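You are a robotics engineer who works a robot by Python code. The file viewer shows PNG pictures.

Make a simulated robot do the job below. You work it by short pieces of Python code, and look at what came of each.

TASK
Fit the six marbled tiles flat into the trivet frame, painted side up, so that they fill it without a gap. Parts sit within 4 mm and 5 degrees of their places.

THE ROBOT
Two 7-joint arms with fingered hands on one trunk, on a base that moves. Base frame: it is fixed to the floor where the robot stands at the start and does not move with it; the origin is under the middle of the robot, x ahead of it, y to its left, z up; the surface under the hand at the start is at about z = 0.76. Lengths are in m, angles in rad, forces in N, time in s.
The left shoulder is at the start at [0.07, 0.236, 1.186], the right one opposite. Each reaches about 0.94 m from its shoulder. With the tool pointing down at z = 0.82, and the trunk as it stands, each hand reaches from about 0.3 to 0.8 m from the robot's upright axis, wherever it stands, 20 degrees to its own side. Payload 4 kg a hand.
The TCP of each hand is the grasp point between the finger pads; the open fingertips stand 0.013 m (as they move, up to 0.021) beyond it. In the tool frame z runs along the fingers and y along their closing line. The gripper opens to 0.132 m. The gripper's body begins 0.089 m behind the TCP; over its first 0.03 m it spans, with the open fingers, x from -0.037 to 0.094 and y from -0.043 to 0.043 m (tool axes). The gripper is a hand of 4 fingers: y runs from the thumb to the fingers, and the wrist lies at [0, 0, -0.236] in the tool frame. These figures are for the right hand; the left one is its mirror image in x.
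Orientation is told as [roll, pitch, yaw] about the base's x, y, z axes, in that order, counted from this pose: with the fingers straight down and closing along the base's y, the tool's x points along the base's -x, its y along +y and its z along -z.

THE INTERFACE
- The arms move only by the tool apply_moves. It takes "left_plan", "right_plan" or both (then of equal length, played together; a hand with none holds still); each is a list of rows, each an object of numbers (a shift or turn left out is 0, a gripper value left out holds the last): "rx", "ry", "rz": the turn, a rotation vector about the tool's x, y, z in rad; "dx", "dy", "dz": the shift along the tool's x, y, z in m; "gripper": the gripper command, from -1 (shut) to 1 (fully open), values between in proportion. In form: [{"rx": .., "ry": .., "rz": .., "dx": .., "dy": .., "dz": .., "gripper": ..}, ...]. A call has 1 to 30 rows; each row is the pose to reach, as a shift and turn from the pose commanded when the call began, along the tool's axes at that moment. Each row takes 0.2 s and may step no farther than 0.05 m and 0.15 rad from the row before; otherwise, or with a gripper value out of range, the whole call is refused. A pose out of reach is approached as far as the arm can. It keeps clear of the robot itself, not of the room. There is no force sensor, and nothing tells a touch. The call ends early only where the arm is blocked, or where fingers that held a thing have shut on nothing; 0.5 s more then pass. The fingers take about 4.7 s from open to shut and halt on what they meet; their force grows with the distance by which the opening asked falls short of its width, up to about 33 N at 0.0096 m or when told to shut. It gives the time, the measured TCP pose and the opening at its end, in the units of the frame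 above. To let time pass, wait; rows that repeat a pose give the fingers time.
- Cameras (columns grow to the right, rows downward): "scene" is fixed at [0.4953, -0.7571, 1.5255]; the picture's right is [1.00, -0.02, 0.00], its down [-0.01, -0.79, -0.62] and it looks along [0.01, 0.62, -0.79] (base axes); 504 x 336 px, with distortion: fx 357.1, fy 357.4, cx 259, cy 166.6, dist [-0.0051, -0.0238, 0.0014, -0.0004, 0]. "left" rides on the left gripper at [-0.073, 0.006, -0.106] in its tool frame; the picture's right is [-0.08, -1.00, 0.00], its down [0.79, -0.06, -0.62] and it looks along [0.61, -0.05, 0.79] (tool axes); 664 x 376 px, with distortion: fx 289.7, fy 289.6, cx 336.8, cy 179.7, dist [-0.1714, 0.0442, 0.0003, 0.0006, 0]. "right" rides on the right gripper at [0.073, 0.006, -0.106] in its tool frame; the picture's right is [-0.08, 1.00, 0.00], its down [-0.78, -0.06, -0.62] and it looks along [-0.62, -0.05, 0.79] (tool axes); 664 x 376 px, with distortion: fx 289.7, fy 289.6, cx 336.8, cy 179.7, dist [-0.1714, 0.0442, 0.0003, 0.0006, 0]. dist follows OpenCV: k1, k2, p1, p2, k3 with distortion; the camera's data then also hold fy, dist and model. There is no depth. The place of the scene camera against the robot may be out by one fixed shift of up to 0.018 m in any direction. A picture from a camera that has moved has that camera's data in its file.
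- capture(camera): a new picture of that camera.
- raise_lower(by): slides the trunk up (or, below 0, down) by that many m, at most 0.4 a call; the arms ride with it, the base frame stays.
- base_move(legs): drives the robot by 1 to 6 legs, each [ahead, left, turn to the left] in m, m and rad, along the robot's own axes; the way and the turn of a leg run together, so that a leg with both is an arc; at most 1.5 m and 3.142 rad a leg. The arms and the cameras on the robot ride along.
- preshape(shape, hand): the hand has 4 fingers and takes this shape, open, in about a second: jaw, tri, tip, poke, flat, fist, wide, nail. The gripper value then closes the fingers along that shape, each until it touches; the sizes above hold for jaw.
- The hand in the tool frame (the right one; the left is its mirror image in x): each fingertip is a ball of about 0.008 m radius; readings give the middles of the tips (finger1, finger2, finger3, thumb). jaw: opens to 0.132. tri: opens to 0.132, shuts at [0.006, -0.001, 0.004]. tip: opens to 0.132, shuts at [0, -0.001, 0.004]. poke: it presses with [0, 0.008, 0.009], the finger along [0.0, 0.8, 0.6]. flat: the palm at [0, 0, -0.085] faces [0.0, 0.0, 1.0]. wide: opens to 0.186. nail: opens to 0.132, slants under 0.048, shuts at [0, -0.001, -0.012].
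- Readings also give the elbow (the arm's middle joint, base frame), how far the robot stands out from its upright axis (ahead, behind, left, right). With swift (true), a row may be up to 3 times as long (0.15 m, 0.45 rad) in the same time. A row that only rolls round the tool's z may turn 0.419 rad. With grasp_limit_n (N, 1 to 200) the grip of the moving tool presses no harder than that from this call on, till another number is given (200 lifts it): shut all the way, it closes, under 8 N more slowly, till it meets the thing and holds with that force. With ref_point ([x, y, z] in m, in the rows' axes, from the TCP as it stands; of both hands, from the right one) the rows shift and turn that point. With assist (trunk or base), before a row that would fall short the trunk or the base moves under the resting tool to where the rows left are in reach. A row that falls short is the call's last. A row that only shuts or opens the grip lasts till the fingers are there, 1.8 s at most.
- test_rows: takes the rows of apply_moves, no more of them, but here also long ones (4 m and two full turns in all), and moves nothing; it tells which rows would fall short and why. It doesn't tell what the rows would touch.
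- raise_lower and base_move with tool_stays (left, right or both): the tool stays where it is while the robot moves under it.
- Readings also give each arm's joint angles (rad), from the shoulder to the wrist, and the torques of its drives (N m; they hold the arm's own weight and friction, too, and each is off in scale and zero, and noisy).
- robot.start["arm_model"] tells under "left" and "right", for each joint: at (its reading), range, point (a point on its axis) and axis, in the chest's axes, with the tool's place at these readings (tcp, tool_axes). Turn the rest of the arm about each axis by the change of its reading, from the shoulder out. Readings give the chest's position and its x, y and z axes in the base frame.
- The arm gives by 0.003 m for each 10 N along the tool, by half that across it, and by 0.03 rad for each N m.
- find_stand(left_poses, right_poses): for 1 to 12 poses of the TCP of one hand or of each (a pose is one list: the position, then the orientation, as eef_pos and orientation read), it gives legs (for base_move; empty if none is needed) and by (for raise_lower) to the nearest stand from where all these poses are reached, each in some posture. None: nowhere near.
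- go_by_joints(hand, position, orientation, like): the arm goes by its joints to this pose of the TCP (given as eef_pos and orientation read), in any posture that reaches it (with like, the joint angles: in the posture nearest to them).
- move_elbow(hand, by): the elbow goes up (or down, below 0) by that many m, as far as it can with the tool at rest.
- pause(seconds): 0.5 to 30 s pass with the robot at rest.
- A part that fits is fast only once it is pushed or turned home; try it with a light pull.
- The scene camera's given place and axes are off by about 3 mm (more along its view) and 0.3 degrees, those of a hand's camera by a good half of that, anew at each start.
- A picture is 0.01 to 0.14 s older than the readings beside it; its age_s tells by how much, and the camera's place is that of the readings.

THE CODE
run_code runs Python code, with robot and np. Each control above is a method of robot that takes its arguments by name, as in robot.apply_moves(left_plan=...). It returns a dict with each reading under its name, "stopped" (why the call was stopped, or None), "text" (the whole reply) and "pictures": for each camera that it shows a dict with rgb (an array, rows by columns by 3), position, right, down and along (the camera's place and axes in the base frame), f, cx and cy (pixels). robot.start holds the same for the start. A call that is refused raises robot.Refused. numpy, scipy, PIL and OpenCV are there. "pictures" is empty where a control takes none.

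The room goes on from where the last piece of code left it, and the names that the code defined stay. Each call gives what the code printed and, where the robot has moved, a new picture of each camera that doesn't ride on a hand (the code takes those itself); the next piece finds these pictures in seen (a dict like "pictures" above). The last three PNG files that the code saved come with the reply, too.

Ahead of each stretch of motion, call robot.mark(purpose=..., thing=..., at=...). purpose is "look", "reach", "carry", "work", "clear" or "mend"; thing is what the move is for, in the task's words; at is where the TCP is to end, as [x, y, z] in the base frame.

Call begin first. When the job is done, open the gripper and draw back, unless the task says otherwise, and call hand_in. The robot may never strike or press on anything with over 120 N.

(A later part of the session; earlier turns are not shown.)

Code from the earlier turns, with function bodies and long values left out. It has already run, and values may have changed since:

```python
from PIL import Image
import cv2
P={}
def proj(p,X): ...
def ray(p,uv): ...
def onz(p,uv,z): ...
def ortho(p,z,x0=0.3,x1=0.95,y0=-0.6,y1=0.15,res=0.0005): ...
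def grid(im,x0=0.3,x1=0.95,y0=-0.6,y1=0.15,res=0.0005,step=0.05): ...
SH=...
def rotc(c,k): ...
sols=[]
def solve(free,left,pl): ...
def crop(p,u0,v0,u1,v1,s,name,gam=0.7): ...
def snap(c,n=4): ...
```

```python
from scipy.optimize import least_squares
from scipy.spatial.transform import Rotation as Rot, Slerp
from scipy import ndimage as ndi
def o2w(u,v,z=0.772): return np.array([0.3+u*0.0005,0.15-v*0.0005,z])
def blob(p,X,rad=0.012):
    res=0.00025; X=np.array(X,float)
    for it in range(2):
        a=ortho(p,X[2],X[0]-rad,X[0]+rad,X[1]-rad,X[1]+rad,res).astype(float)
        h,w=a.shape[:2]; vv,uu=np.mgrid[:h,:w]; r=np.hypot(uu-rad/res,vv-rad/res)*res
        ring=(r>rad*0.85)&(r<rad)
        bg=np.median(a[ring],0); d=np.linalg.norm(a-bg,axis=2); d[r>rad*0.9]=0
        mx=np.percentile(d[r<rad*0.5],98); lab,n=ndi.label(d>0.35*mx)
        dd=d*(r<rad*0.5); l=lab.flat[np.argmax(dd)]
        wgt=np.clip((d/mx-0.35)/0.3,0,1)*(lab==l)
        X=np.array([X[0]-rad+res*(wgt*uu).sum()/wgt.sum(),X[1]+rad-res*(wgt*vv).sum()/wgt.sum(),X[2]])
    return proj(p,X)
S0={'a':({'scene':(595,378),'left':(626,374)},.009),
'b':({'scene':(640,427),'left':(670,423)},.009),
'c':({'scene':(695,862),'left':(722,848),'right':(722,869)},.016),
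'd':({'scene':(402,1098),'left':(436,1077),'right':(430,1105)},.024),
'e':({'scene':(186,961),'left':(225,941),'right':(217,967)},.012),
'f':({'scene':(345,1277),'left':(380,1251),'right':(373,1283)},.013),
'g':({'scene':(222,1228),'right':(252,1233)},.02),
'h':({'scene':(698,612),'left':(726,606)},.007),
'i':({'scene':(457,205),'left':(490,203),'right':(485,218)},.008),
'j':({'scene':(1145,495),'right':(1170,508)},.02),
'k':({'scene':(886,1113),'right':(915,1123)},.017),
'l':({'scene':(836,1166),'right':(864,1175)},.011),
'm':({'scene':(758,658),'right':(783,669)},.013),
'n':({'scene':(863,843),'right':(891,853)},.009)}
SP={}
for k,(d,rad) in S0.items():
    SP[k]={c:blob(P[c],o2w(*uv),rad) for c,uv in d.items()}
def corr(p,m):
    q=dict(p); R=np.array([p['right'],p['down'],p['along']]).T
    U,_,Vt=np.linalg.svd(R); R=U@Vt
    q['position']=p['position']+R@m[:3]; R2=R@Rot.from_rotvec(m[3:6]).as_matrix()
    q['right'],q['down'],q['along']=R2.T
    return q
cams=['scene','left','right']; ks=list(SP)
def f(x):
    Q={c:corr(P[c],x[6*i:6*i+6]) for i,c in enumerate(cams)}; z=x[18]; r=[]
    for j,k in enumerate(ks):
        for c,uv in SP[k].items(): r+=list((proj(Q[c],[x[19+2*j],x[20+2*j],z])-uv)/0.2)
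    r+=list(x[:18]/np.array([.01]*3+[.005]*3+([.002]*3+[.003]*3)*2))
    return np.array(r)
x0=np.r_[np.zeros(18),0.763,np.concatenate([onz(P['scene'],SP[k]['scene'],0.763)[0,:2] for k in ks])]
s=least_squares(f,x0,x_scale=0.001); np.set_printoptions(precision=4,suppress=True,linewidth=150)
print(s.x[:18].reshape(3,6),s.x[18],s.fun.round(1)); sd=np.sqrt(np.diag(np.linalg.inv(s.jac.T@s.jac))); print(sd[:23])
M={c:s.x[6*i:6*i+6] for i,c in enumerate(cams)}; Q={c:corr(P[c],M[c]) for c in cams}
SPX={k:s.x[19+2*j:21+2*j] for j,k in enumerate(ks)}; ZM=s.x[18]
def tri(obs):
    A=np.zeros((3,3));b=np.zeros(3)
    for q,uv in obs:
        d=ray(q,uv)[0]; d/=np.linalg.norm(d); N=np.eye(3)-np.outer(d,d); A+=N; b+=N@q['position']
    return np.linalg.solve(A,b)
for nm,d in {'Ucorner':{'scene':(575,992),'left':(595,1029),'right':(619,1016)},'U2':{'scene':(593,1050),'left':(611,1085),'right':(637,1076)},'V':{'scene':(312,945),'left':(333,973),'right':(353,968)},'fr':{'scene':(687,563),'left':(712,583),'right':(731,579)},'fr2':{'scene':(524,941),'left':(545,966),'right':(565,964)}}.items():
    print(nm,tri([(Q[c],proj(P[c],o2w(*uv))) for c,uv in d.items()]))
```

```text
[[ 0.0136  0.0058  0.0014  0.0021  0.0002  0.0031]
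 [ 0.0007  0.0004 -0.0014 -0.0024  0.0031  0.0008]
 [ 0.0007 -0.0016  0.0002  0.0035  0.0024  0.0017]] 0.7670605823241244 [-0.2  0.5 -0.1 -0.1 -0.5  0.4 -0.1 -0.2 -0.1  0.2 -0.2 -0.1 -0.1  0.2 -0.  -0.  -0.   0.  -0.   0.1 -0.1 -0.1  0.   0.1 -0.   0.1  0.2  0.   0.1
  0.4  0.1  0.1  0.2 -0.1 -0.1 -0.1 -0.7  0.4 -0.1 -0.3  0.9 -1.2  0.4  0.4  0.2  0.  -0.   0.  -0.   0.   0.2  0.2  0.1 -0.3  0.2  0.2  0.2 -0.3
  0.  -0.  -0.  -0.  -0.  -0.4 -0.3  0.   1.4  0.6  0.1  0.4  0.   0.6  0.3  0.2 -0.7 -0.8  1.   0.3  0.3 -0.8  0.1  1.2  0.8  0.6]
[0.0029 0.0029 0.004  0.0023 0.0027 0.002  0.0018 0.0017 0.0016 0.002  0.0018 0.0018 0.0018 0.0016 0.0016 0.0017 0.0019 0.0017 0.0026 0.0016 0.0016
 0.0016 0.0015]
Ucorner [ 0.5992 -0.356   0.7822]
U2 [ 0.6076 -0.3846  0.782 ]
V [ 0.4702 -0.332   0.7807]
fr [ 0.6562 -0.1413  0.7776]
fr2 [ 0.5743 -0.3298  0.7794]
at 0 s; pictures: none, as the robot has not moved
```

```python
def outline(cells):
    cs=set(cells); E={}
    for x,y in cs:
        if (x,y-1) not in cs: E[(x,y)]=(x+1,y)
        if (x+1,y) not in cs: E[(x+1,y)]=(x+1,y+1)
        if (x,y+1) not in cs: E[(x+1,y+1)]=(x,y+1)
        if (x-1,y) not in cs: E[(x,y+1)]=(x,y)
    a=min(E); L=[a]
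    while E[L[-1]]!=a: L.append(E[L[-1]])
    L=np.array(L,float); V=[];Nn=[]
    for i in range(len(L)):
        d0=L[i]-L[i-1]; d1=L[(i+1)%len(L)]-L[i]
        if not np.allclose(d0,d1): V.append(L[i]-0.5); Nn.append([d0[1]+d1[1],-d0[0]-d1[0]])
    return np.array(V),np.array(Nn)
OUT={n:outline(SH[n]) for n in SH}; CEN={n:np.mean(SH[n],0) for n in SH}
def R2(a): return np.array([[np.cos(a),-np.sin(a)],[np.sin(a),np.cos(a)]])
G=dict(zm=ZM,th=0.015,fh=0.011,pitch=0.031,ins=0.0005,fw=0.156,fl=0.187,rim=0.012)
def locpoly(n,G): V,Nn=OUT[n]; return (V-CEN[n])*G['pitch']-Nn*G['ins']
def poly(key,G):
    if key in('fi','fo'):
        e=G['rim'] if key=='fo' else 0
        V=np.array([[-1,-1],[1,-1],[1,1],[-1,1]])*np.array([G['fw']/2+e,G['fl']/2+e])
        return np.c_[V@R2(G['f_a']).T+[G['f_x'],G['f_y']],np.full(4,G['zm']+G['fh'])]
    V=locpoly(key[0],G); z=G['zm']+G['th']+(0 if key[1]=='0' else G['ff'])
    return np.c_[V@R2(G[key+'_a']).T+[G[key+'_x'],G[key+'_y']],np.full(len(V),z)]
def edges(q,V,w=2.5,mask=None,step=2.5,marg=2.5,thr=8):
    img=q['rgb'].astype(np.float32); out=[]
    for i in range(len(V)):
        A,B=V[i],V[(i+1)%len(V)]
        dA=(A-q['position']);dB=(B-q['position'])
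        if max(dA@q['along']/np.linalg.norm(dA),dB@q['along']/np.linalg.norm(dB))<0.5 or min(dA@q['along'],dB@q['along'])<0.02: continue
        Lp=np.linalg.norm(proj(q,A)-proj(q,B))
        if Lp<2*marg+1: continue
        for t in np.linspace(marg/Lp,1-marg/Lp,min(60,max(2,int((Lp-2*marg)/step)+1))):
            X=A+(B-A)*t; u=proj(q,X); d=proj(q,X+(B-A)*1e-3)-u; d/=np.linalg.norm(d); n=np.array([-d[1],d[0]])
            if not(w+3<u[0]<img.shape[1]-w-3 and w+3<u[1]<img.shape[0]-w-3): continue
            if mask is not None and mask[int(u[1]),int(u[0])]: continue
            ss=np.arange(-w-1,w+1.01,0.25); pts=u+ss[:,None,None]*n+np.array([-1,0,1])[None,:,None]*d*0.8
            pr=np.stack([ndi.map_coordinates(img[...,c],[pts[...,1],pts[...,0]],order=1) for c in range(3)],-1).mean(1)
            g=np.linalg.norm(ndi.gaussian_filter1d(pr,2,axis=0,order=1,mode='nearest'),axis=1)*4
            j=4+np.argmax(g[4:-4]*np.exp(-0.5*(ss[4:-4]/w)**2))
            while 0<j<len(g)-1 and (g[j+1]>g[j] or g[j-1]>g[j]): j+=1 if g[j+1]>g[j] else -1
            if j<4 or j>len(g)-5 or g[j]<thr: continue
            o=ss[j]+0.25*0.5*(g[j-1]-g[j+1])/(g[j-1]-2*g[j]+g[j+1]-1e-9)
            out.append([i,t,*(u+o*n),*n,g[j]])
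    return np.array(out).reshape(-1,7)
def eres(q,V,E):
    i=E[:,0].astype(int); X=V[i]+(V[(i+1)%len(V)]-V[i])*E[:,1:2]
    return ((proj(q,X)-E[:,2:4])*E[:,4:6]).sum(1)
init={'N':((-.5,.5),(500,241),(3.5,-.5),(742,303)),'W':((-.5,2.5),(946,625),(2.5,-.5),(1031,871)),'L':((-.5,1.5),(773,830),(3.5,1.5),(997,931)),
'U':((-.5,2.5),(575,992),(1.5,-.5),(746,1131)),'F':((.5,2.5),(616,1202),(2.5,-.5),(650,1417)),'V':((-.5,2.5),(270,905),(2.5,-.5),(279,1160))}
for n,(a,ua,b,ub) in init.items():
    A,B=[onz(Q['scene'],proj(P['scene'],o2w(*u)),0.782)[0,:2] for u in(ua,ub)]
    d=np.subtract(b,a); ang=np.arctan2(*(B-A)[::-1])-np.arctan2(*d[::-1])
    c=(A+B)/2-R2(ang)@((np.add(a,b)/2-CEN[n])*0.031); G[n+'0_x'],G[n+'0_y'],G[n+'0_a']=c[0],c[1],ang
fc=np.array([onz(Q['scene'],proj(P['scene'],o2w(*u)),0.778)[0,:2] for u in[(202,804),(524,941),(687,563),(365,424)]])
G['f_x'],G['f_y']=fc.mean(0); G['f_a']=np.arctan2(*(fc[1]-fc[0]+fc[2]-fc[3])[::-1]); G['fw']=np.linalg.norm(fc[1]-fc[0])-0.024;G['fl']=np.linalg.norm(fc[2]-fc[1])-0.024; G['pitch']=0.0305
def darkmask(p,thr=60):
    m=(p['rgb'].max(2)<thr).astype(np.uint8); m=cv2.morphologyEx(m,cv2.MORPH_OPEN,np.ones((11,11))); return cv2.dilate(m,np.ones((15,15)))>0
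for c in cams:
    for i in range(6): G['m_%s%d'%(c,i)]=M[c][i]
for k in SPX: G['s%s_x'%k],G['s%s_y'%k]=SPX[k]
VW=[dict(c='scene',p=P['scene'],keys=[n+'0' for n in SH]+['fi','fo'],mask=None),dict(c='left',p=P['left'],keys=['N0','V0','U0','fi','fo'],mask=darkmask(P['left'])),dict(c='right',p=P['right'],keys=['W0','L0','U0','F0','V0','fi','fo'],mask=darkmask(P['right']))]
for i,v in enumerate(VW): v['sp']={k:SP[k][v['c']] for k in SP if v['c'] in SP[k]}; v['id']=i
def camq(v,G):
    m=np.array([G['m_%s%d'%(v['c'],i)]+G.get('v%d_%d'%(v.get('id',-1),i),0) for i in range(6)]); return corr(v['p'],m)
def measure(v,G,w=2.5):
    q=camq(v,G); v['E']={k:edges(q,poly(k,G),w,v['mask']) for k in v['keys']}
def BA(VW,G,free=None,verbose=True):
    for v in VW:
        if v['c']!='scene':
            for i in range(6): G.setdefault('v%d_%d'%(v['id'],i),0.)
    names=[k for k in G if free is None or free(k)]
    def f(x):
        g=dict(G); g.update(zip(names,x)); r=[]
        for v in VW:
            q=camq(v,g)
            for k,E in v['E'].items():
                if len(E): e=eres(q,poly(k,g),E); r.append(np.sign(e)*np.sqrt(np.log1p((e/0.4)**2))*0.4/0.6)
            for k,uv in v['sp'].items(): r.append((proj(q,[g['s%s_x'%k],g['s%s_y'%k],g['zm']])-uv)/0.25)
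        pr=[]
        for k in names:
            if k.startswith('m_scene'): pr.append(g[k]/(0.01 if int(k[-1])<3 else .005))
            elif k.startswith('m_'): pr.append(g[k]/(0.002 if int(k[-1])<3 else .003))
            elif k[0]=='v': pr.append(g[k]/(0.0004 if int(k[-1])<3 else .0015))
            else: pr.append((g[k]-G[k])/0.05)
        return np.concatenate(r+[pr])
    s=least_squares(f,[G[k] for k in names],x_scale=0.001,max_nfev=15); G.update(zip(names,s.x))
    return dict(zip(names,np.sqrt(np.diag(np.linalg.inv(s.jac.T@s.jac)))))
def show(v,G,name,s=3,box=None,extra=[]):
    q=camq(v,G); im=cv2.resize((255*(q['rgb']/255.)**0.75).astype(np.uint8),None,fx=s,fy=s,interpolation=cv2.INTER_CUBIC)
    for V in [poly(k,G) for k in v['keys']]+list(extra):
        pts=np.concatenate([np.linspace(V[i],V[(i+1)%len(V)],8) for i in range(len(V))])
        if ((pts-q['position'])@q['along']).min()<0.02: continue
        cv2.polylines(im,[np.clip((proj(q,pts)+.5)*s*16-8,-1e6,1e6).astype(np.int32)],True,(0,255,255),1,cv2.LINE_AA,4)
    for k,E in v.get('E',{}).items():
        for e in E: cv2.circle(im,tuple(int(a) for a in((e[2:4]+.5)*s)),1,(255,0,0),-1)
    if box: im=im[box[1]*s:box[3]*s,box[0]*s:box[2]*s]
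    Image.fromarray(im).save(name)
for w in(2,1.5,1.2):
    for v in VW: measure(v,G,w)
    sd=BA(VW,G)
for k in G:
    if k[0] not in 'sv': print(k,'%.4f +- %.4f'%(G[k],sd[k]))
show(VW[0],G,'a.png',5,(190,90,410,330));show(VW[1],G,'b.png',4,(330,0,664,220));show(VW[2],G,'c.png',4,(200,10,520,270))
```

```text
zm 0.7668 +- 0.0025
th 0.0146 +- 0.0002
fh 0.0116 +- 0.0002
pitch 0.0301 +- 0.0002
ins 0.0005 +- 0.0001
fw 0.1522 +- 0.0008
fl 0.1819 +- 0.0009
rim 0.0115 +- 0.0001
N0_x 0.6193 +- 0.0016
N0_y 0.0099 +- 0.0017
N0_a -0.0142 +- 0.0040
W0_x 0.8110 +- 0.0022
W0_y -0.2326 +- 0.0017
W0_a -0.4399 +- 0.0095
L0_x 0.7516 +- 0.0020
L0_y -0.3242 +- 0.0018
L0_a -0.4141 +- 0.0059
U0_x 0.6435 +- 0.0017
U0_y -0.3894 +- 0.0020
U0_a 0.2953 +- 0.0055
F0_x 0.6186 +- 0.0018
F0_y -0.5081 +- 0.0024
F0_a -0.4475 +- 0.0055
V0_x 0.4340 +- 0.0016
V0_y -0.3757 +- 0.0019
V0_a -0.7515 +- 0.0038
f_x 0.5346 +- 0.0015
f_y -0.2011 +- 0.0015
f_a -0.4087 +- 0.0021
m_scene0 0.0142 +- 0.0025
m_scene1 0.0045 +- 0.0025
m_scene2 0.0011 +- 0.0039
m_scene3 0.0005 +- 0.0017
m_scene4 -0.0007 +- 0.0022
m_scene5 0.0032 +- 0.0019
m_left0 0.0007 +- 0.0018
m_left1 0.0002 +- 0.0017
m_left2 -0.0011 +- 0.0016
m_left3 -0.0024 +- 0.0017
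m_left4 0.0024 +- 0.0019
m_left5 0.0005 +- 0.0020
m_right0 0.0007 +- 0.0017
m_right1 -0.0014 +- 0.0016
m_right2 -0.0000 +- 0.0016
m_right3 0.0034 +- 0.0018
m_right4 0.0018 +- 0.0019
m_right5 0.0013 +- 0.0019
at 0 s; pictures: a.png, b.png, c.png
```

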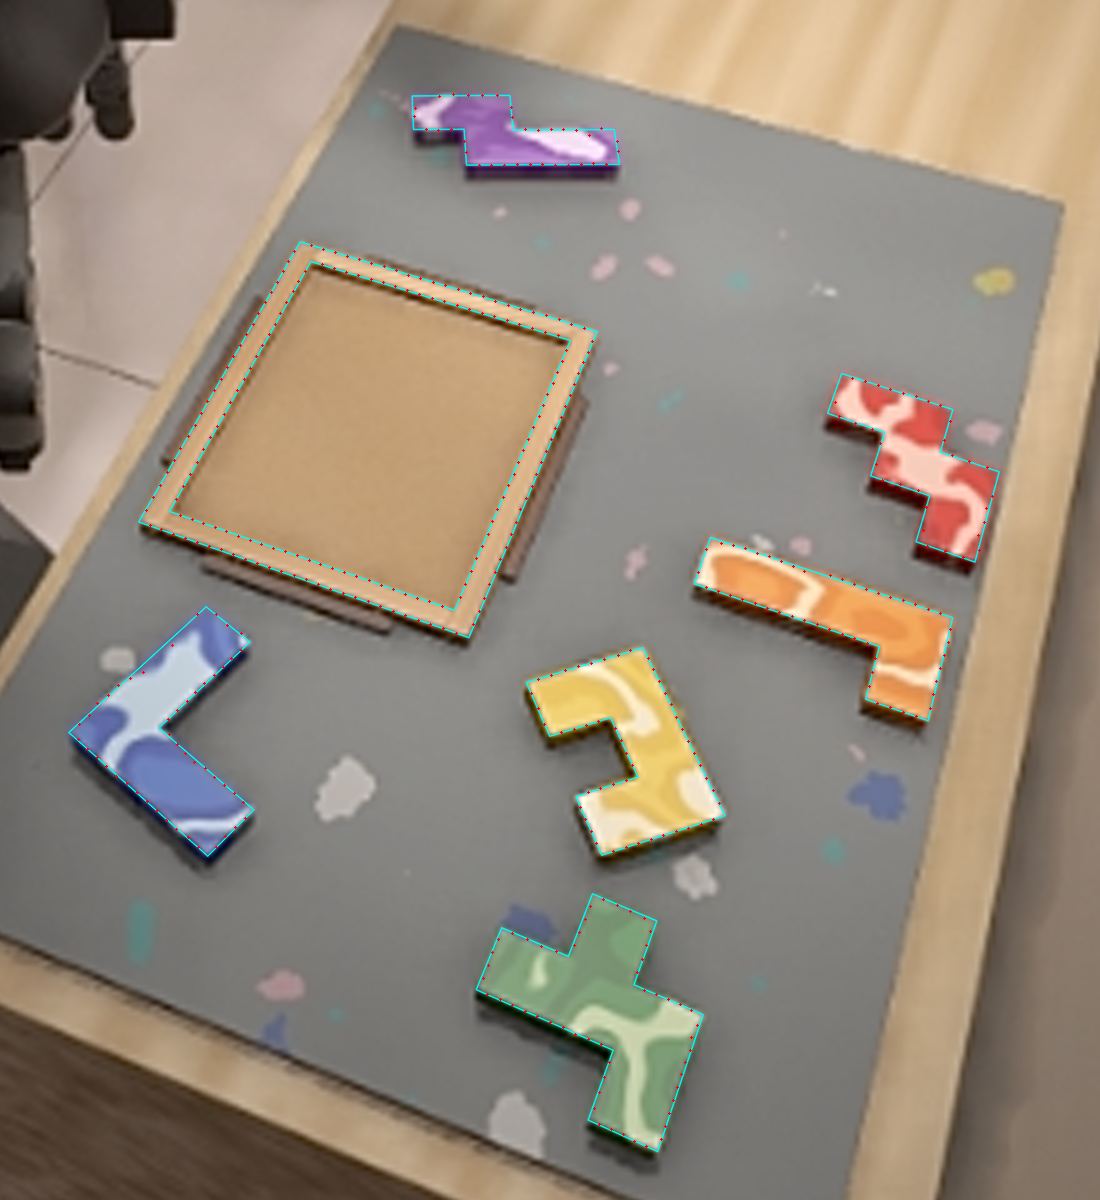

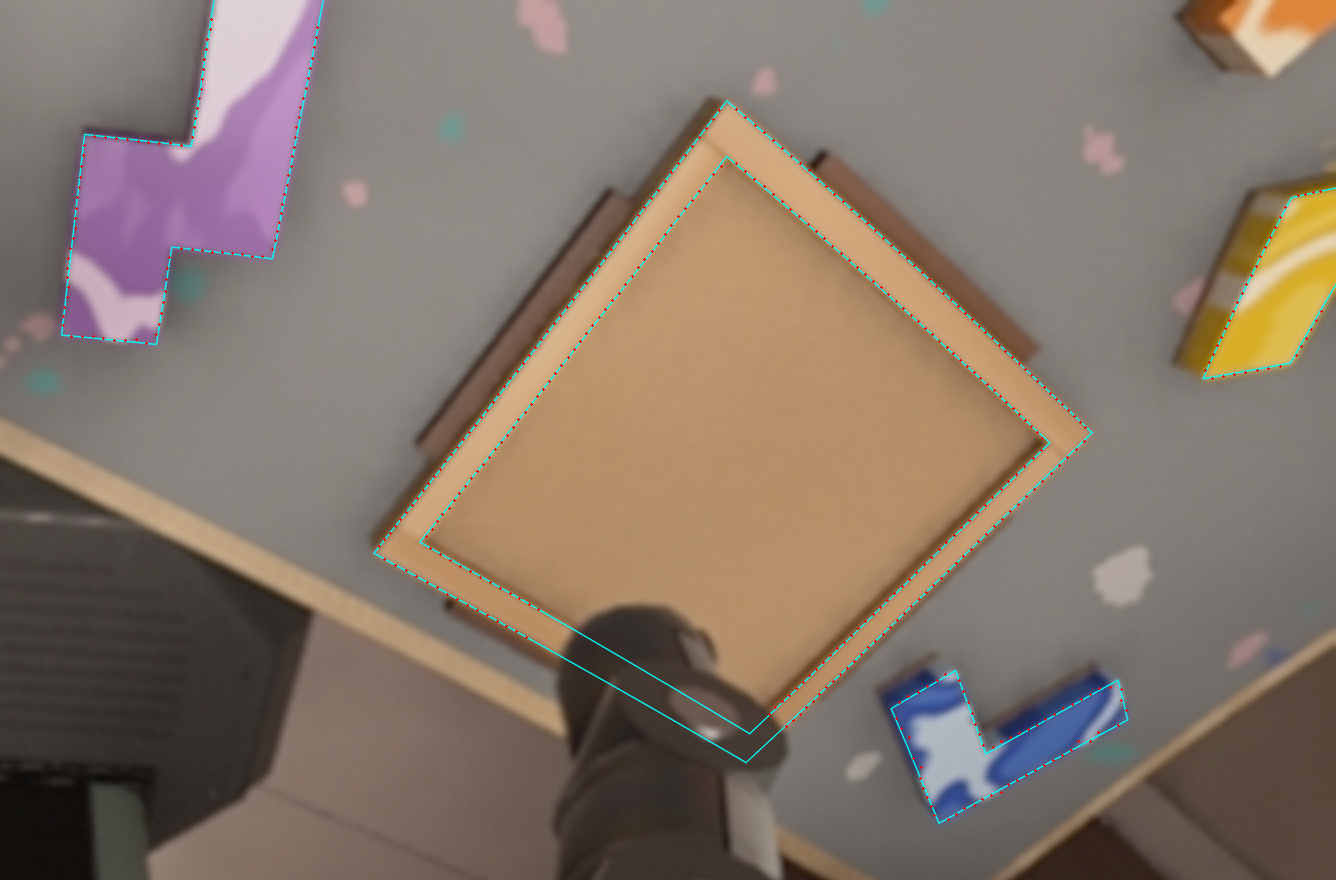

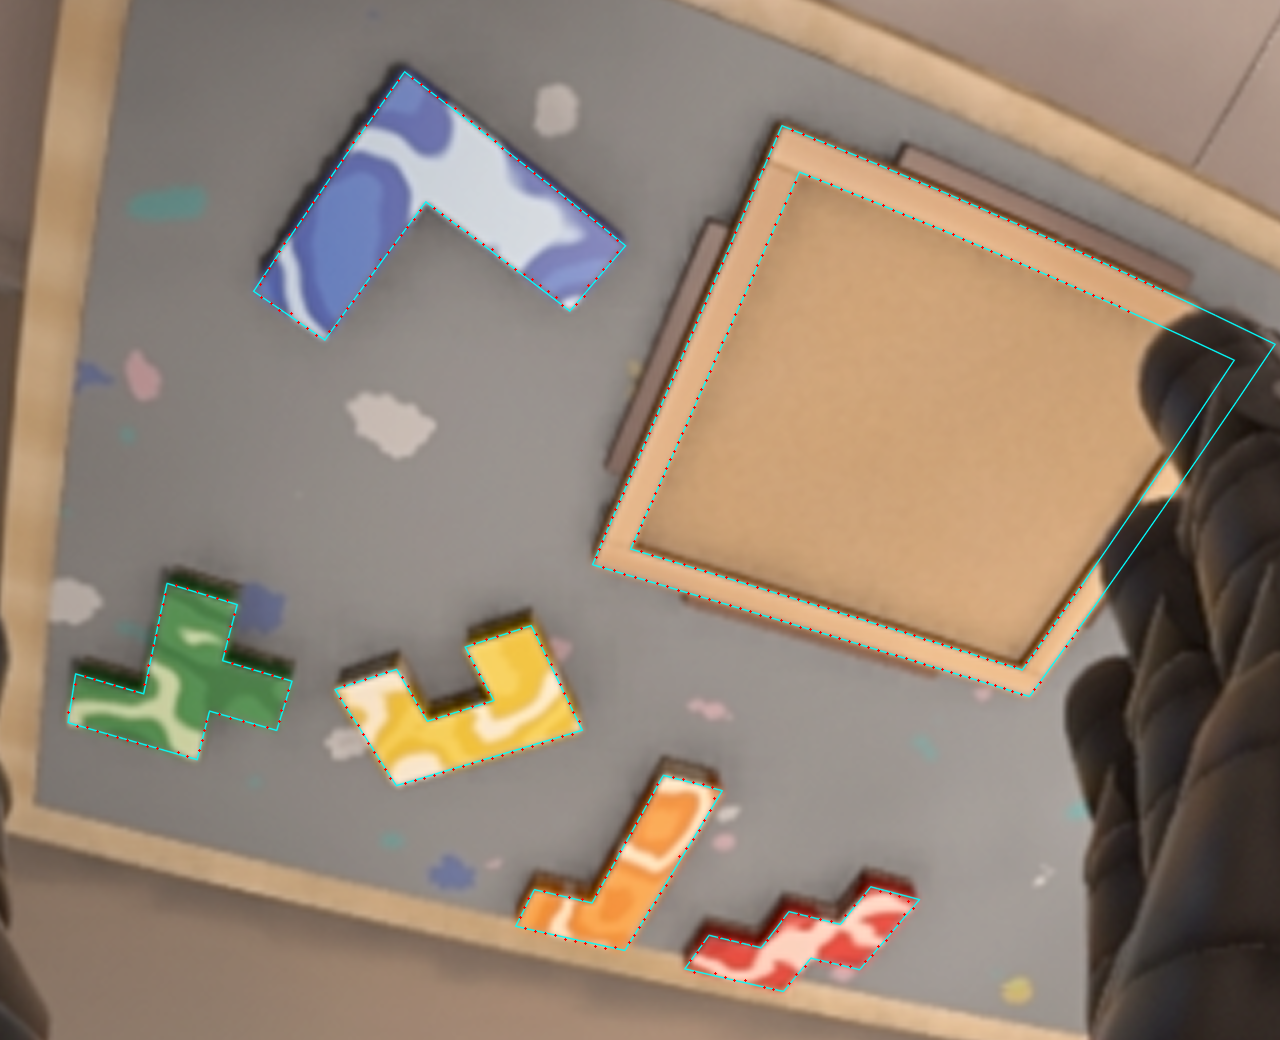

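```python
R0=np.diag([-1.,1,-1])
def Rof(o): return Rot.from_euler('xyz',o).as_matrix()@R0
def eul(R): return Rot.from_matrix(R@R0.T).as_euler('xyz')
def sil(q,C,r,n=40):
    d=C-q['position']; D=np.linalg.norm(d); d=d/D; a=np.cross(d,[0,0,1.]); a/=np.linalg.norm(a); b=np.cross(d,a); t=np.linspace(0,2*np.pi,n,endpoint=False)
    return C-d*r*r/D+r*np.sqrt(1-r*r/D/D)*(np.outer(np.cos(t),a)+np.outer(np.sin(t),b))
rs=[robot.capture(camera='right') for _ in range(3)]
print(rs[0].keys())
for r in rs: print(r.get('right_eef_pos'),r.get('right_orientation'),r.get('right_fingertips'))
st=robot.start
q=camq(VW[2],G); T=np.array(st['right_eef_pos'])+np.array(st['right_fingertips'])@Rof(st['right_orientation']).T
show(VW[2],G,'a.png',4,(120,70,540,230),[sil(q,c,0.008) for c in T])
qs=camq(VW[0],G)
print('base',onz(qs,np.array([[517,520],[600,603],[360,520],[203,745],[285,860],[470,860]])/3,0.2))
print('leg',onz(qs,np.array([[462,432]])/3,0)); print('counter',onz(qs,np.array([[472,828],[965,5],[1130,1005],[1308,42]])/3,0.765))
print('wall/floor',onz(q,np.array([[105,85],[0,100],[410,165]])/2,0))
D=np.pi/180
poses=[[.43,-.375,.785,0,0,47*D],[.811,-.233,.785,0,0,-25*D],[.811,-.233,.84,0,0,-25*D],[.619,-.508,.785,0,0,64*D],[.63,0,.785,0,0,179*D],[.64,-.39,.785,0,0,-73*D],[.59,-.23,.79,0,0,-113*D],[.46,-.22,.79,0,0,67*D],[.53,-.2,.8,0,0,157*D],[.53,-.12,.79,0,0,-23*D]]
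print(robot.find_stand(right_poses=poses))
```

```text
dict_keys(['stopped', 'text', 'taken', 'pictures'])
None None None
None None None
None None None
base [[ 0.1242  0.248   0.2   ]
 [ 0.2651  0.093   0.2   ]
 [-0.1197  0.2536  0.2   ]
 [-0.248  -0.1198  0.2   ]
 [-0.0971 -0.2773  0.2   ]
 [ 0.1342 -0.2815  0.2   ]]
leg [[-0.0664  0.6135  0.    ]]
counter [[ 0.2924 -0.4627  0.765 ]
 [ 0.8046  0.7211  0.765 ]
 [ 0.7431 -0.592   0.765 ]
 [ 1.2621  0.6148  0.765 ]]
wall/floor [[ 0.4051 -1.5334  0.    ]
 [ 0.4149 -1.7778  0.    ]
 [ 0.6694 -0.9088  0.    ]]
{'stopped': None, 'text': 'legs: [[0.15, 0.0, 0.0]]\nby: 0.0', 'legs': [[0.15, 0.0, 0.0]], 'by': 0.0, 'pictures': {}}
at 0 s; pictures: scene, a.png
```

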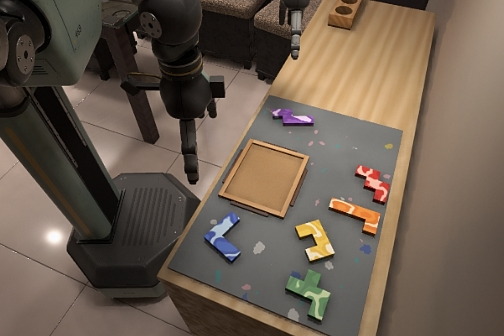

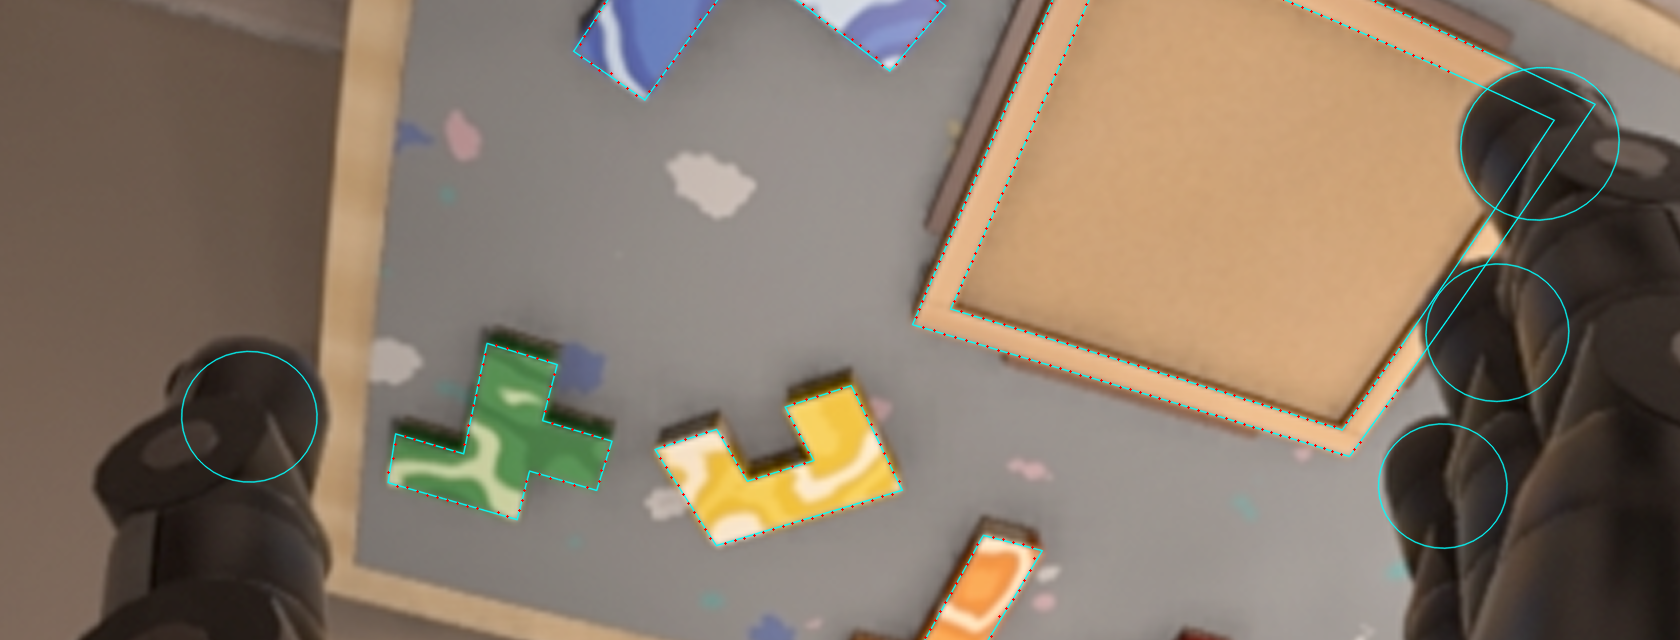

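```python
AM=st['arm_model']['right']; q0=np.array(AM['at']); RG=np.array(AM['range']); PT=np.array(AM['point']); AX=np.array(AM['axis'])
def fk(q):
    R=np.eye(3);t=np.zeros(3);el=None
    for i in range(7):
        if i==3: el=R@PT[3]+t
        Ri=Rot.from_rotvec(AX[i]/np.linalg.norm(AX[i])*(q[i]-q0[i])).as_matrix()
        t=R@(PT[i]-Ri@PT[i])+t; R=R@Ri
    return R@AM['tcp']+t,R@np.array(AM['tool_axes']).T,el
def ik(pose,base,dz=0):
    Rb=Rot.from_euler('z',base[2]).as_matrix(); p=Rb.T@(np.array(pose[:3])-[base[0],base[1],1.184+dz])-[0.004,0,0]; Rt=Rb.T@Rof(pose[3:])
    mid=RG.mean(1); half=(RG[:,1]-RG[:,0])/2
    def f(q):
        t,R,_=fk(q); return np.r_[(t-p)*1000,Rot.from_matrix(R@Rt.T).as_rotvec()*300,((q-mid)/half)**4]
    qi=q0.copy(); qi[6]=np.clip(1.0-(pose[5]-base[2]),-2.9,2.9)
    s=least_squares(f,qi,bounds=(RG[:,0],RG[:,1]),max_nfev=150)
    return s.x,np.linalg.norm(s.fun[:6]),np.minimum(s.x-RG[:,0],RG[:,1]-s.x).min()
for base in [(0.03,0.03,0.3),(0.05,0.03,0.3),(0.07,0.03,0.3)]:
    print(base)
    for ps in poses:
        qq,e,m=ik(ps,base); print('  ',np.round(ps,2)[[0,1,2,5]],qq.round(2),'err %.1f margin %.2f'%(e,m))
```

```text
(0.03, 0.03, 0.3)
   [ 0.43 -0.38  0.78  0.82] [ 0.24  1.94 -0.92  2.2  -0.84 -0.05 -0.13] err 0.0 margin 0.32
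   [ 0.81 -0.23  0.78 -0.44] [-1.15  2.57  0.19  1.21 -0.43  0.61  1.56] err 51.1 margin 0.00
   [ 0.81 -0.23  0.84 -0.44] [-1.15  2.57  0.3   1.1  -0.63  0.71  1.42] err 29.0 margin 0.00
   [ 0.62 -0.51  0.78  1.12] [-0.83  2.02 -0.07  1.31 -0.69  0.51 -0.66] err 0.0 margin 0.33
   [0.63 0.   0.78 3.12] [-1.15  2.57  0.69  1.78 -0.78  0.2  -1.68] err 45.8 margin 0.00
   [ 0.64 -0.39  0.78 -1.27] [-0.9   2.12  0.11  1.51 -0.72  0.39  1.98] err 0.0 margin 0.25
   [ 0.59 -0.23  0.79 -1.97] [-1.02  2.12  0.51  1.87 -0.95  0.11  3.  ] err 0.0 margin 0.00
   [ 0.46 -0.22  0.79  1.17] [-0.75  2.08  0.17  2.31 -0.85 -0.11  0.07] err 0.0 margin 0.20
   [ 0.53 -0.2   0.8   2.74] [-0.86  2.22  0.31  2.11 -0.82  0.05 -1.5 ] err 0.0 margin 0.29
   [ 0.53 -0.12  0.79 -0.4 ] [-1.04  2.39  0.52  2.09 -0.82  0.04  1.85] err 0.0 margin 0.11
(0.05, 0.03, 0.3)
   [ 0.43 -0.38  0.78  0.82] [ 0.37  1.96 -1.06  2.24 -0.84 -0.08 -0.15] err 0.0 margin 0.27
   [ 0.81 -0.23  0.78 -0.44] [-1.15  2.57  0.19  1.24 -0.44  0.6   1.56] err 38.2 margin 0.00
   [ 0.81 -0.23  0.84 -0.44] [-1.15  2.57  0.31  1.12 -0.67  0.7   1.41] err 15.7 margin 0.00
   [ 0.62 -0.51  0.78  1.12] [-0.7   1.94 -0.11  1.37 -0.78  0.43 -0.72] err 0.0 margin 0.45
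   [0.63 0.   0.78 3.12] [-1.15  2.57  0.69  1.83 -0.8   0.17 -1.65] err 40.4 margin 0.00
   [ 0.64 -0.39  0.78 -1.27] [-0.82  2.07  0.08  1.58 -0.76  0.33  1.96] err 0.0 margin 0.33
   [ 0.59 -0.23  0.79 -1.97] [-1.05  2.04  0.59  1.93 -1.02  0.05  3.  ] err 0.0 margin 0.00
   [ 0.46 -0.22  0.79  1.17] [-0.73  2.06  0.14  2.37 -0.86 -0.16  0.08] err 0.0 margin 0.14
   [ 0.53 -0.2   0.8   2.74] [-0.83  2.19  0.29  2.18 -0.83  0.01 -1.48] err 0.0 margin 0.32
   [ 0.53 -0.12  0.79 -0.4 ] [-1.03  2.38  0.52  2.15 -0.82 -0.    1.88] err 0.0 margin 0.12
(0.07, 0.03, 0.3)
   [ 0.43 -0.38  0.78  0.82] [ 0.48  1.98 -1.18  2.29 -0.83 -0.11 -0.17] err 0.0 margin 0.22
   [ 0.81 -0.23  0.78 -0.44] [-1.15  2.57  0.19  1.26 -0.46  0.6   1.56] err 25.5 margin 0.00
   [ 0.81 -0.23  0.84 -0.44] [-1.15  2.57  0.32  1.14 -0.7   0.7   1.4 ] err 2.6 margin 0.00
   [ 0.62 -0.51  0.78  1.12] [-0.54  1.89 -0.2   1.44 -0.85  0.36 -0.76] err 0.0 margin 0.61
   [0.63 0.   0.78 3.12] [-1.15  2.57  0.7   1.88 -0.81  0.15 -1.61] err 35.7 margin 0.00
   [ 0.64 -0.39  0.78 -1.27] [-0.74  2.01  0.05  1.65 -0.81  0.27  1.94] err 0.0 margin 0.41
   [ 0.59 -0.23  0.79 -1.97] [-1.11  1.96  0.71  1.99 -1.11 -0.02  3.  ] err 0.1 margin 0.00
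   [ 0.46 -0.22  0.79  1.17] [-0.7   2.03  0.11  2.42 -0.88 -0.2   0.1 ] err 0.0 margin 0.09
   [ 0.53 -0.2   0.8   2.74] [-0.81  2.17  0.27  2.24 -0.84 -0.03 -1.46] err 0.0 margin 0.27
   [ 0.53 -0.12  0.79 -0.4 ] [-1.03  2.37  0.51  2.22 -0.82 -0.05  1.92] err 0.0 margin 0.12
at 0 s; pictures: none, as the robot has not moved
```

```python
SOL=sols[1]
def target(n,G,off=(0,0)):
    k,cs=SOL[n]; c=(np.mean(cs,0)-[2,2.5])*G['pitch']+off
    return np.r_[R2(G['f_a'])@c+[G['f_x'],G['f_y']],G['f_a']+k*np.pi/2]
def tp(key,G): return np.array([G[key+'_x'],G[key+'_y'],G[key+'_a']])
# grasp: point in frame cells of the final layout, and hand yaw relative to the frame
GR={'V':((3.05,0),180),'U':((4,4),90),'N':((1.85,4.5),180),'L':((0,2.8),90),'F':((1,1),0),'W':((2.1,2.5),0)}
def wrap(a,c=0): return (a-c+np.pi)%(2*np.pi)-np.pi+c
def grasp(n,pose):
    k,cs=SOL[n]; d=R2(-k*np.pi/2)@((np.array(GR[n][0])-np.mean(cs,0))*G['pitch'])
    return np.r_[pose[:2]+R2(pose[2])@d,wrap(pose[2]-k*np.pi/2+GR[n][1]*D,1)]
poses=[]
for n in GR:
    a=grasp(n,tp(n+'0',G)); b=grasp(n,target(n,G)); print(n,a[:2],a[2]/D,b[:2],b[2]/D)
    poses+=[[*a[:2],.785,0,0,a[2]],[*b[:2],.79,0,0,b[2]]]
for base,dz in [((0.15,0.17,0),0),((0.17,0.22,0),0),((0.18,0.22,-0.1),0),((0.2,0.28,-0.1),0),((0.17,0.22,0),-0.05),((0.17,0.22,0.1),0)]:
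    o=[ik(ps,base,dz) for ps in poses]
    print(base,dz,'normal %.3f'%(base[0]*.917-base[1]*.399),np.round([a[2] for a in o],2),np.round(max(a[1] for a in o),1))
```

```text
V [ 0.4279 -0.3557] 46.94378704571548 [ 0.5337 -0.2827] 156.58545292893103
U [ 0.655  -0.3859] 106.92041875783981 [ 0.6078 -0.1836] 66.58545292893103
N [0.6118 0.013 ] -0.814106959637724 [ 0.5544 -0.144 ] 156.58545292893103
L [ 0.754  -0.3187] -23.723567997828926 [ 0.4829 -0.1689] 66.58545292893103
F [ 0.6132 -0.5055] 64.3594515338181 [ 0.489  -0.2306] -23.41454707106897
W [ 0.8121 -0.2231] -25.202357188412844 [ 0.5373 -0.2023] -23.41454707106897
(0.15, 0.17, 0) 0 normal 0.070 [0.4  0.47 0.13 0.16 0.   0.18 0.   0.16 0.11 0.26 0.   0.31] 48.1
(0.17, 0.22, 0) 0 normal 0.068 [0.5  0.53 0.15 0.26 0.   0.3  0.   0.18 0.05 0.31 0.   0.37] 32.6
(0.18, 0.22, -0.1) 0 normal 0.077 [0.51 0.44 0.06 0.16 0.   0.19 0.   0.2  0.   0.33 0.   0.31] 56.9
(0.2, 0.28, -0.1) 0 normal 0.072 [0.63 0.53 0.03 0.25 0.   0.33 0.   0.26 0.   0.41 0.   0.46] 43.8
(0.17, 0.22, 0) -0.05 normal 0.068 [0.45 0.47 0.3  0.38 0.05 0.28 0.04 0.11 0.22 0.24 0.   0.32] 11.9
(0.17, 0.22, 0.1) 0 normal 0.068 [0.49 0.48 0.32 0.43 0.05 0.28 0.04 0.13 0.21 0.27 0.   0.33] 6.3
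at 0 s; pictures: none, as the robot has not moved
```

```python
for base,dz in [((0.17,0.22,0.2),0),((0.17,0.22,0.15),-0.05),((0.18,0.22,0.15),-0.03),((0.16,0.17,0.2),-0.03),((0.19,0.27,0.2),-0.0),((0.19,0.26,0.25),-0.0),((0.17,0.22,0.3),0),((0.15,0.17,0.3),0)]:
    o=[ik(ps,base,dz) for ps in poses]
    print(base,dz,'normal %.3f'%(base[0]*.917-base[1]*.399),np.round([a[2] for a in o],2),np.round(max(a[1] for a in o),1))
```

```text
(0.17, 0.22, 0.2) 0 normal 0.068 [0.41 0.45 0.63 0.45 0.13 0.24 0.17 0.1  0.19 0.24 0.03 0.29] 0.0
(0.17, 0.22, 0.15) -0.05 normal 0.068 [0.37 0.42 0.57 0.41 0.21 0.19 0.24 0.04 0.56 0.19 0.09 0.25] 0.0
(0.18, 0.22, 0.15) -0.03 normal 0.077 [0.38 0.41 0.61 0.4  0.17 0.19 0.22 0.05 0.56 0.19 0.07 0.24] 0.0
(0.16, 0.17, 0.2) -0.03 normal 0.079 [0.32 0.33 0.6  0.36 0.11 0.16 0.25 0.   0.65 0.11 0.08 0.19] 0.4
(0.19, 0.27, 0.2) -0.0 normal 0.066 [0.4  0.45 0.66 0.48 0.24 0.27 0.18 0.17 0.28 0.33 0.07 0.35] 0.0
(0.19, 0.26, 0.25) -0.0 normal 0.070 [0.38 0.42 0.7  0.45 0.21 0.23 0.29 0.14 0.58 0.3  0.14 0.32] 0.0
(0.17, 0.22, 0.3) 0 normal 0.068 [0.35 0.44 0.68 0.41 0.23 0.2  0.35 0.08 0.75 0.23 0.15 0.27] 0.0
(0.15, 0.17, 0.3) 0 normal 0.070 [0.35 0.37 0.67 0.39 0.12 0.18 0.29 0.04 0.72 0.16 0.09 0.22] 0.0
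at 0 s; pictures: none, as the robot has not moved
```

```python
robot.mark(purpose='reach',thing='purple tile',at=[0.667,0.04,1.06])
a,l=R2(-0.125)@[0.19,0.262]
S=robot.base_move(legs=[[float(a),float(l),0.25]])
print(S['text'])
pr=snap('right'); pl=snap('left')
v=dict(c='right',p=pr,keys=['N0','W0','L0','U0'],mask=darkmask(pr),sp={},id=len(VW))
show(v,G,'a.png',2)
```

```text
t: 2.0
left_eef_pos: [0.7649, 0.4672, 1.0174]
left_orientation: [-0.001, 0.001, 0.247]
left_grip_width: 0.1317
left_shape: jaw
left_fingertips: [[-0.0225, 0.0745, 0.0045], [-0.0005, 0.074, 0.0051], [0.0231, 0.0746, 0.0048], [-0.0002, -0.0759, 0.0037]]
left_joint angles: [2.08, 0.12, -2.014, 1.229, -1.396, 0.597, -2.094]
left_joint torques: [21.42, -0.73, 9.19, -5.94, 0.33, 0.21, 0.13]
left_elbow: [0.4978, 0.594, 1.346]
right_eef_pos: [0.6659, 0.0374, 1.0594]
right_orientation: [-0.001, 0.003, 0.247]
right_grip_width: 0.1317
right_shape: jaw
right_fingertips: [[0.0235, 0.0737, 0.005], [0.0, 0.0742, 0.0045], [-0.0236, 0.073, 0.0049], [-0.0002, -0.0752, 0.0043]]
right_joint angles: [-0.204, 2.313, 0.447, 2.196, -1.204, 0.658, 1.0]
right_joint torques: [11.56, 6.54, 7.0, -5.26, -0.12, -0.07, 0.07]
right_elbow: [0.4493, -0.1699, 1.4194]
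trunk travel left (down, up): [-0.665, 0.275]
robot x, y, heading: [0.1903, 0.2596, 0.245]
stands out: [0.71, 0.288, 0.333, 0.563]
chest position: [0.1952, 0.2641, 1.185]
chest axes: [[0.9698, 0.2437, -0.0054], [-0.2437, 0.9699, -0.0019], [0.0048, 0.0032, 1.0]]
at 2 s; pictures: scene, a.png
```

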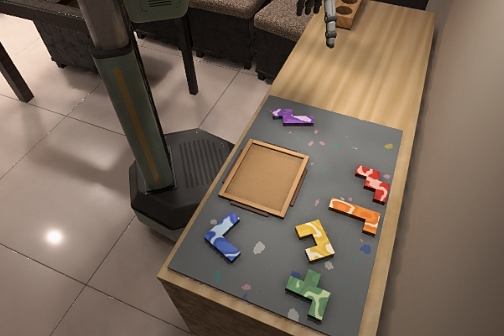

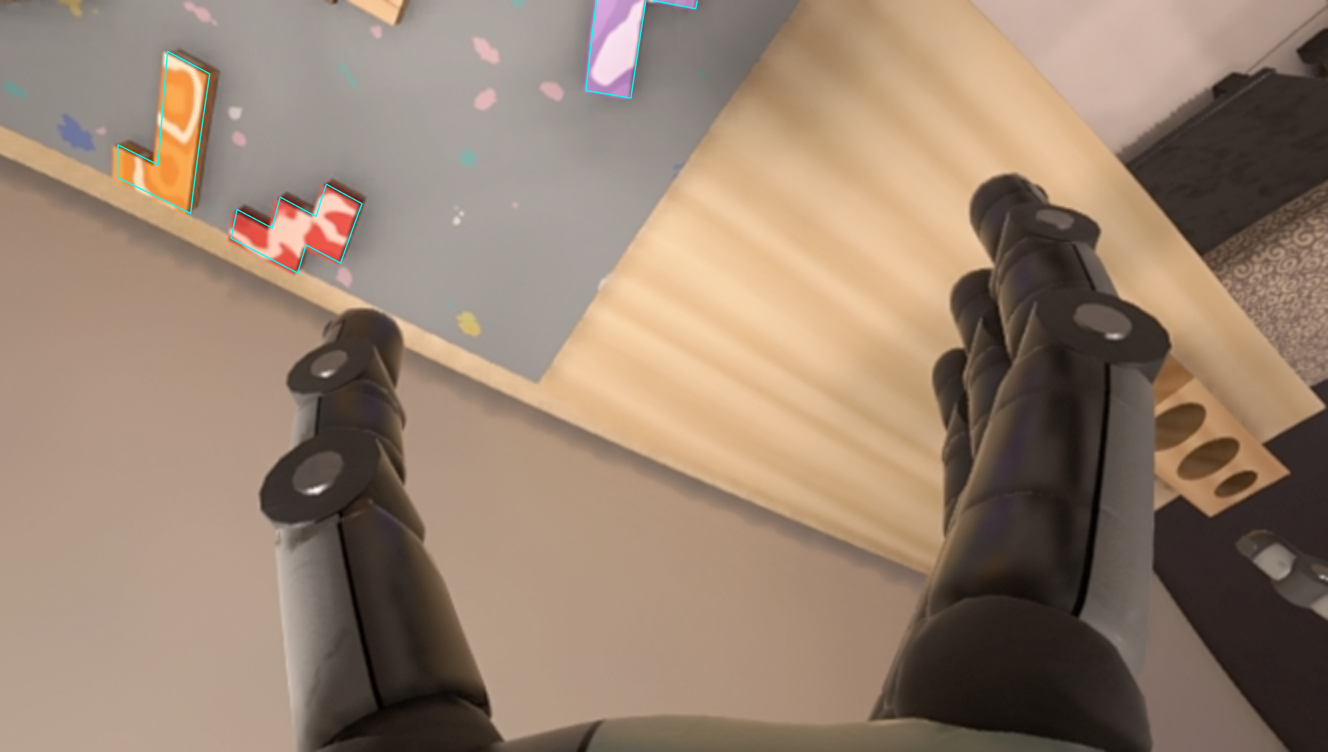

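```python
v['keys']=['N0','W0','L0']; v['S']=S; VW.append(v)
def cur(): return np.array(S['right_eef_pos']),Rof(S['right_orientation'])
def gv(w): return float(np.clip(2*w/0.132-1,-1,1))
def mkrows(ps,Rs,g=None,ref=None):
    p0,Rc=ref or cur(); rows=[]
    for i,(p,R) in enumerate(zip(ps,Rs)):
        d=Rc.T@(p-p0); r=Rot.from_matrix(Rc.T@R).as_rotvec()
        row=dict(zip(['dx','dy','dz','rx','ry','rz'],map(float,np.r_[d,r])))
        if g is not None: row['gripper']=g[i] if np.ndim(g) else g
        rows.append(row)
    return rows
def path(ctrl,o1,vmax=0.04,wmax=0.14,rspan=(0,1),nmin=2):
    """smooth Bezier from the present pose through control points; orientation (rpy) blended over rspan"""
    from math import comb
    p0,Rc=cur(); o0=np.array(S['right_orientation']); o0[2]=wrap(o0[2],1); o1=np.array(o1,float); o1[2]=wrap(o1[2],1)
    C=np.array([p0]+[np.array(c,float) for c in ctrl]); m=len(C)-1
    t=np.linspace(0,1,401); B=sum(comb(m,i)*(t**i*(1-t)**(m-i))[:,None]*C[i] for i in range(m+1))
    u=np.clip((t-rspan[0])/(rspan[1]-rspan[0]),0,1); O=o0+u[:,None]*(o1-o0)
    sp=np.clip(np.minimum(t,1-t)/0.12,0,1)*0.65+0.35
    c=np.r_[0,np.cumsum(np.maximum(np.linalg.norm(np.diff(B,axis=0),axis=1)/vmax/sp[1:],np.linalg.norm(np.diff(O,axis=0),axis=1)/wmax)+1e-9)]
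    n=max(nmin,int(np.ceil(c[-1]))); cs=np.linspace(0,c[-1],n+1)[1:]
    ps=np.stack([np.interp(cs,c,B[:,i]) for i in range(3)],1); os_=np.stack([np.interp(cs,c,O[:,i]) for i in range(3)],1)
    return ps,[Rof(o) for o in os_]
def rep():
    print('t',S['t'],'stop',S['stopped'],'pos',S['right_eef_pos'],'ori',S['right_orientation'],'w',S['right_grip_width'],'\n tips',S['right_fingertips'],'\n q',S['right_joint angles'],'tq',S['right_joint torques'],'chest',S['chest position'])
def run(rows,**kw):
    global S
    S=robot.apply_moves(right_plan=rows,**kw); rep()
    if S['stopped'] or 'short' in S['text']: print(S['text'])
a=grasp('N',tp('N0',G))
robot.mark(purpose='reach',thing='purple tile',at=[a[0],a[1],0.835])
S=robot.preshape(shape='tip',hand='right'); rep()
ps,Rs=path([[a[0],a[1],0.93],[a[0],a[1],0.835]],[0,0,a[2]])
rows=mkrows(ps,Rs,gv(0.072)); t=robot.test_rows(right_plan=rows); print(len(rows),t['text'])
```

```text
t 2.9 stop None pos [0.6657, 0.0328, 1.0582] ori [0.0, 0.002, 0.245] w 0.1318 
 tips [[0.0227, 0.1012, -0.0111], [0.0, 0.0742, 0.0045], [-0.023, 0.1004, -0.011], [-0.0001, -0.0755, 0.0033]] 
 q [-0.211, 2.314, 0.447, 2.189, -1.203, 0.656, 0.998] tq [11.37, 7.39, 7.77, -5.36, 0.0, 0.0, 0.13] chest [0.1941, 0.2587, 1.1849]
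7 every row is in reach
right fingertips at the last pose, as now bent (base frame): [[0.59, 0.116, 0.848], [0.612, 0.088, 0.832], [0.636, 0.115, 0.848], [0.61, -0.062, 0.833]]
at 3 s; pictures: scene
```

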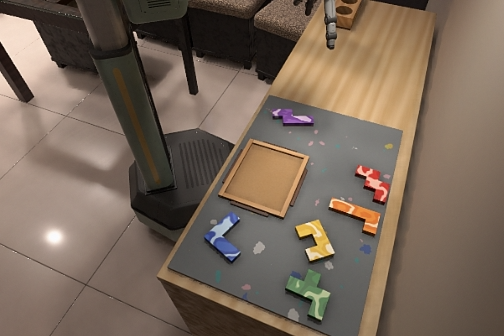

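```python
run(rows)
pr=snap('right'); v=dict(c='right',p=pr,keys=['N0','W0'],mask=darkmask(pr,75),sp={},id=len(VW),S=S)
def tipsW(): p,R=cur(); return p+np.array(S['right_fingertips'])@R.T
def tipsil(v): q=camq(v,G); return [sil(q,c,r) for c,r in zip(tipsW(),[.008,.008,.008,.0095])]
show(v,G,'a.png',2,extra=tipsil(v)); print(pr['position'],VW[3]['p']['position'])
p,R=cur(); print(R.T@(pr['position']-p),R.T@pr['along'],R.T@pr['right'])
```

```text
t 5.5 stop None pos [0.6114, 0.0143, 0.8365] ori [-0.001, -0.002, -0.01] w 0.0723 
 tips [[0.0227, 0.1012, -0.0111], [0.001, 0.0445, 0.0044], [-0.023, 0.1004, -0.011], [-0.0001, -0.0463, 0.0042]] 
 q [-0.668, 2.133, 0.278, 2.382, -0.942, -0.017, 1.332] tq [13.15, 6.77, 6.93, -0.25, -0.09, 0.06, 0.09] chest [0.1943, 0.259, 1.1849]
[0.5398 0.0201 0.9429] [0.594  0.0244 1.1671]
[ 0.0714  0.005  -0.1065] [-0.6151 -0.0484  0.787 ] [-0.0777  0.997   0.0006]
at 5 s; pictures: scene, a.png
```

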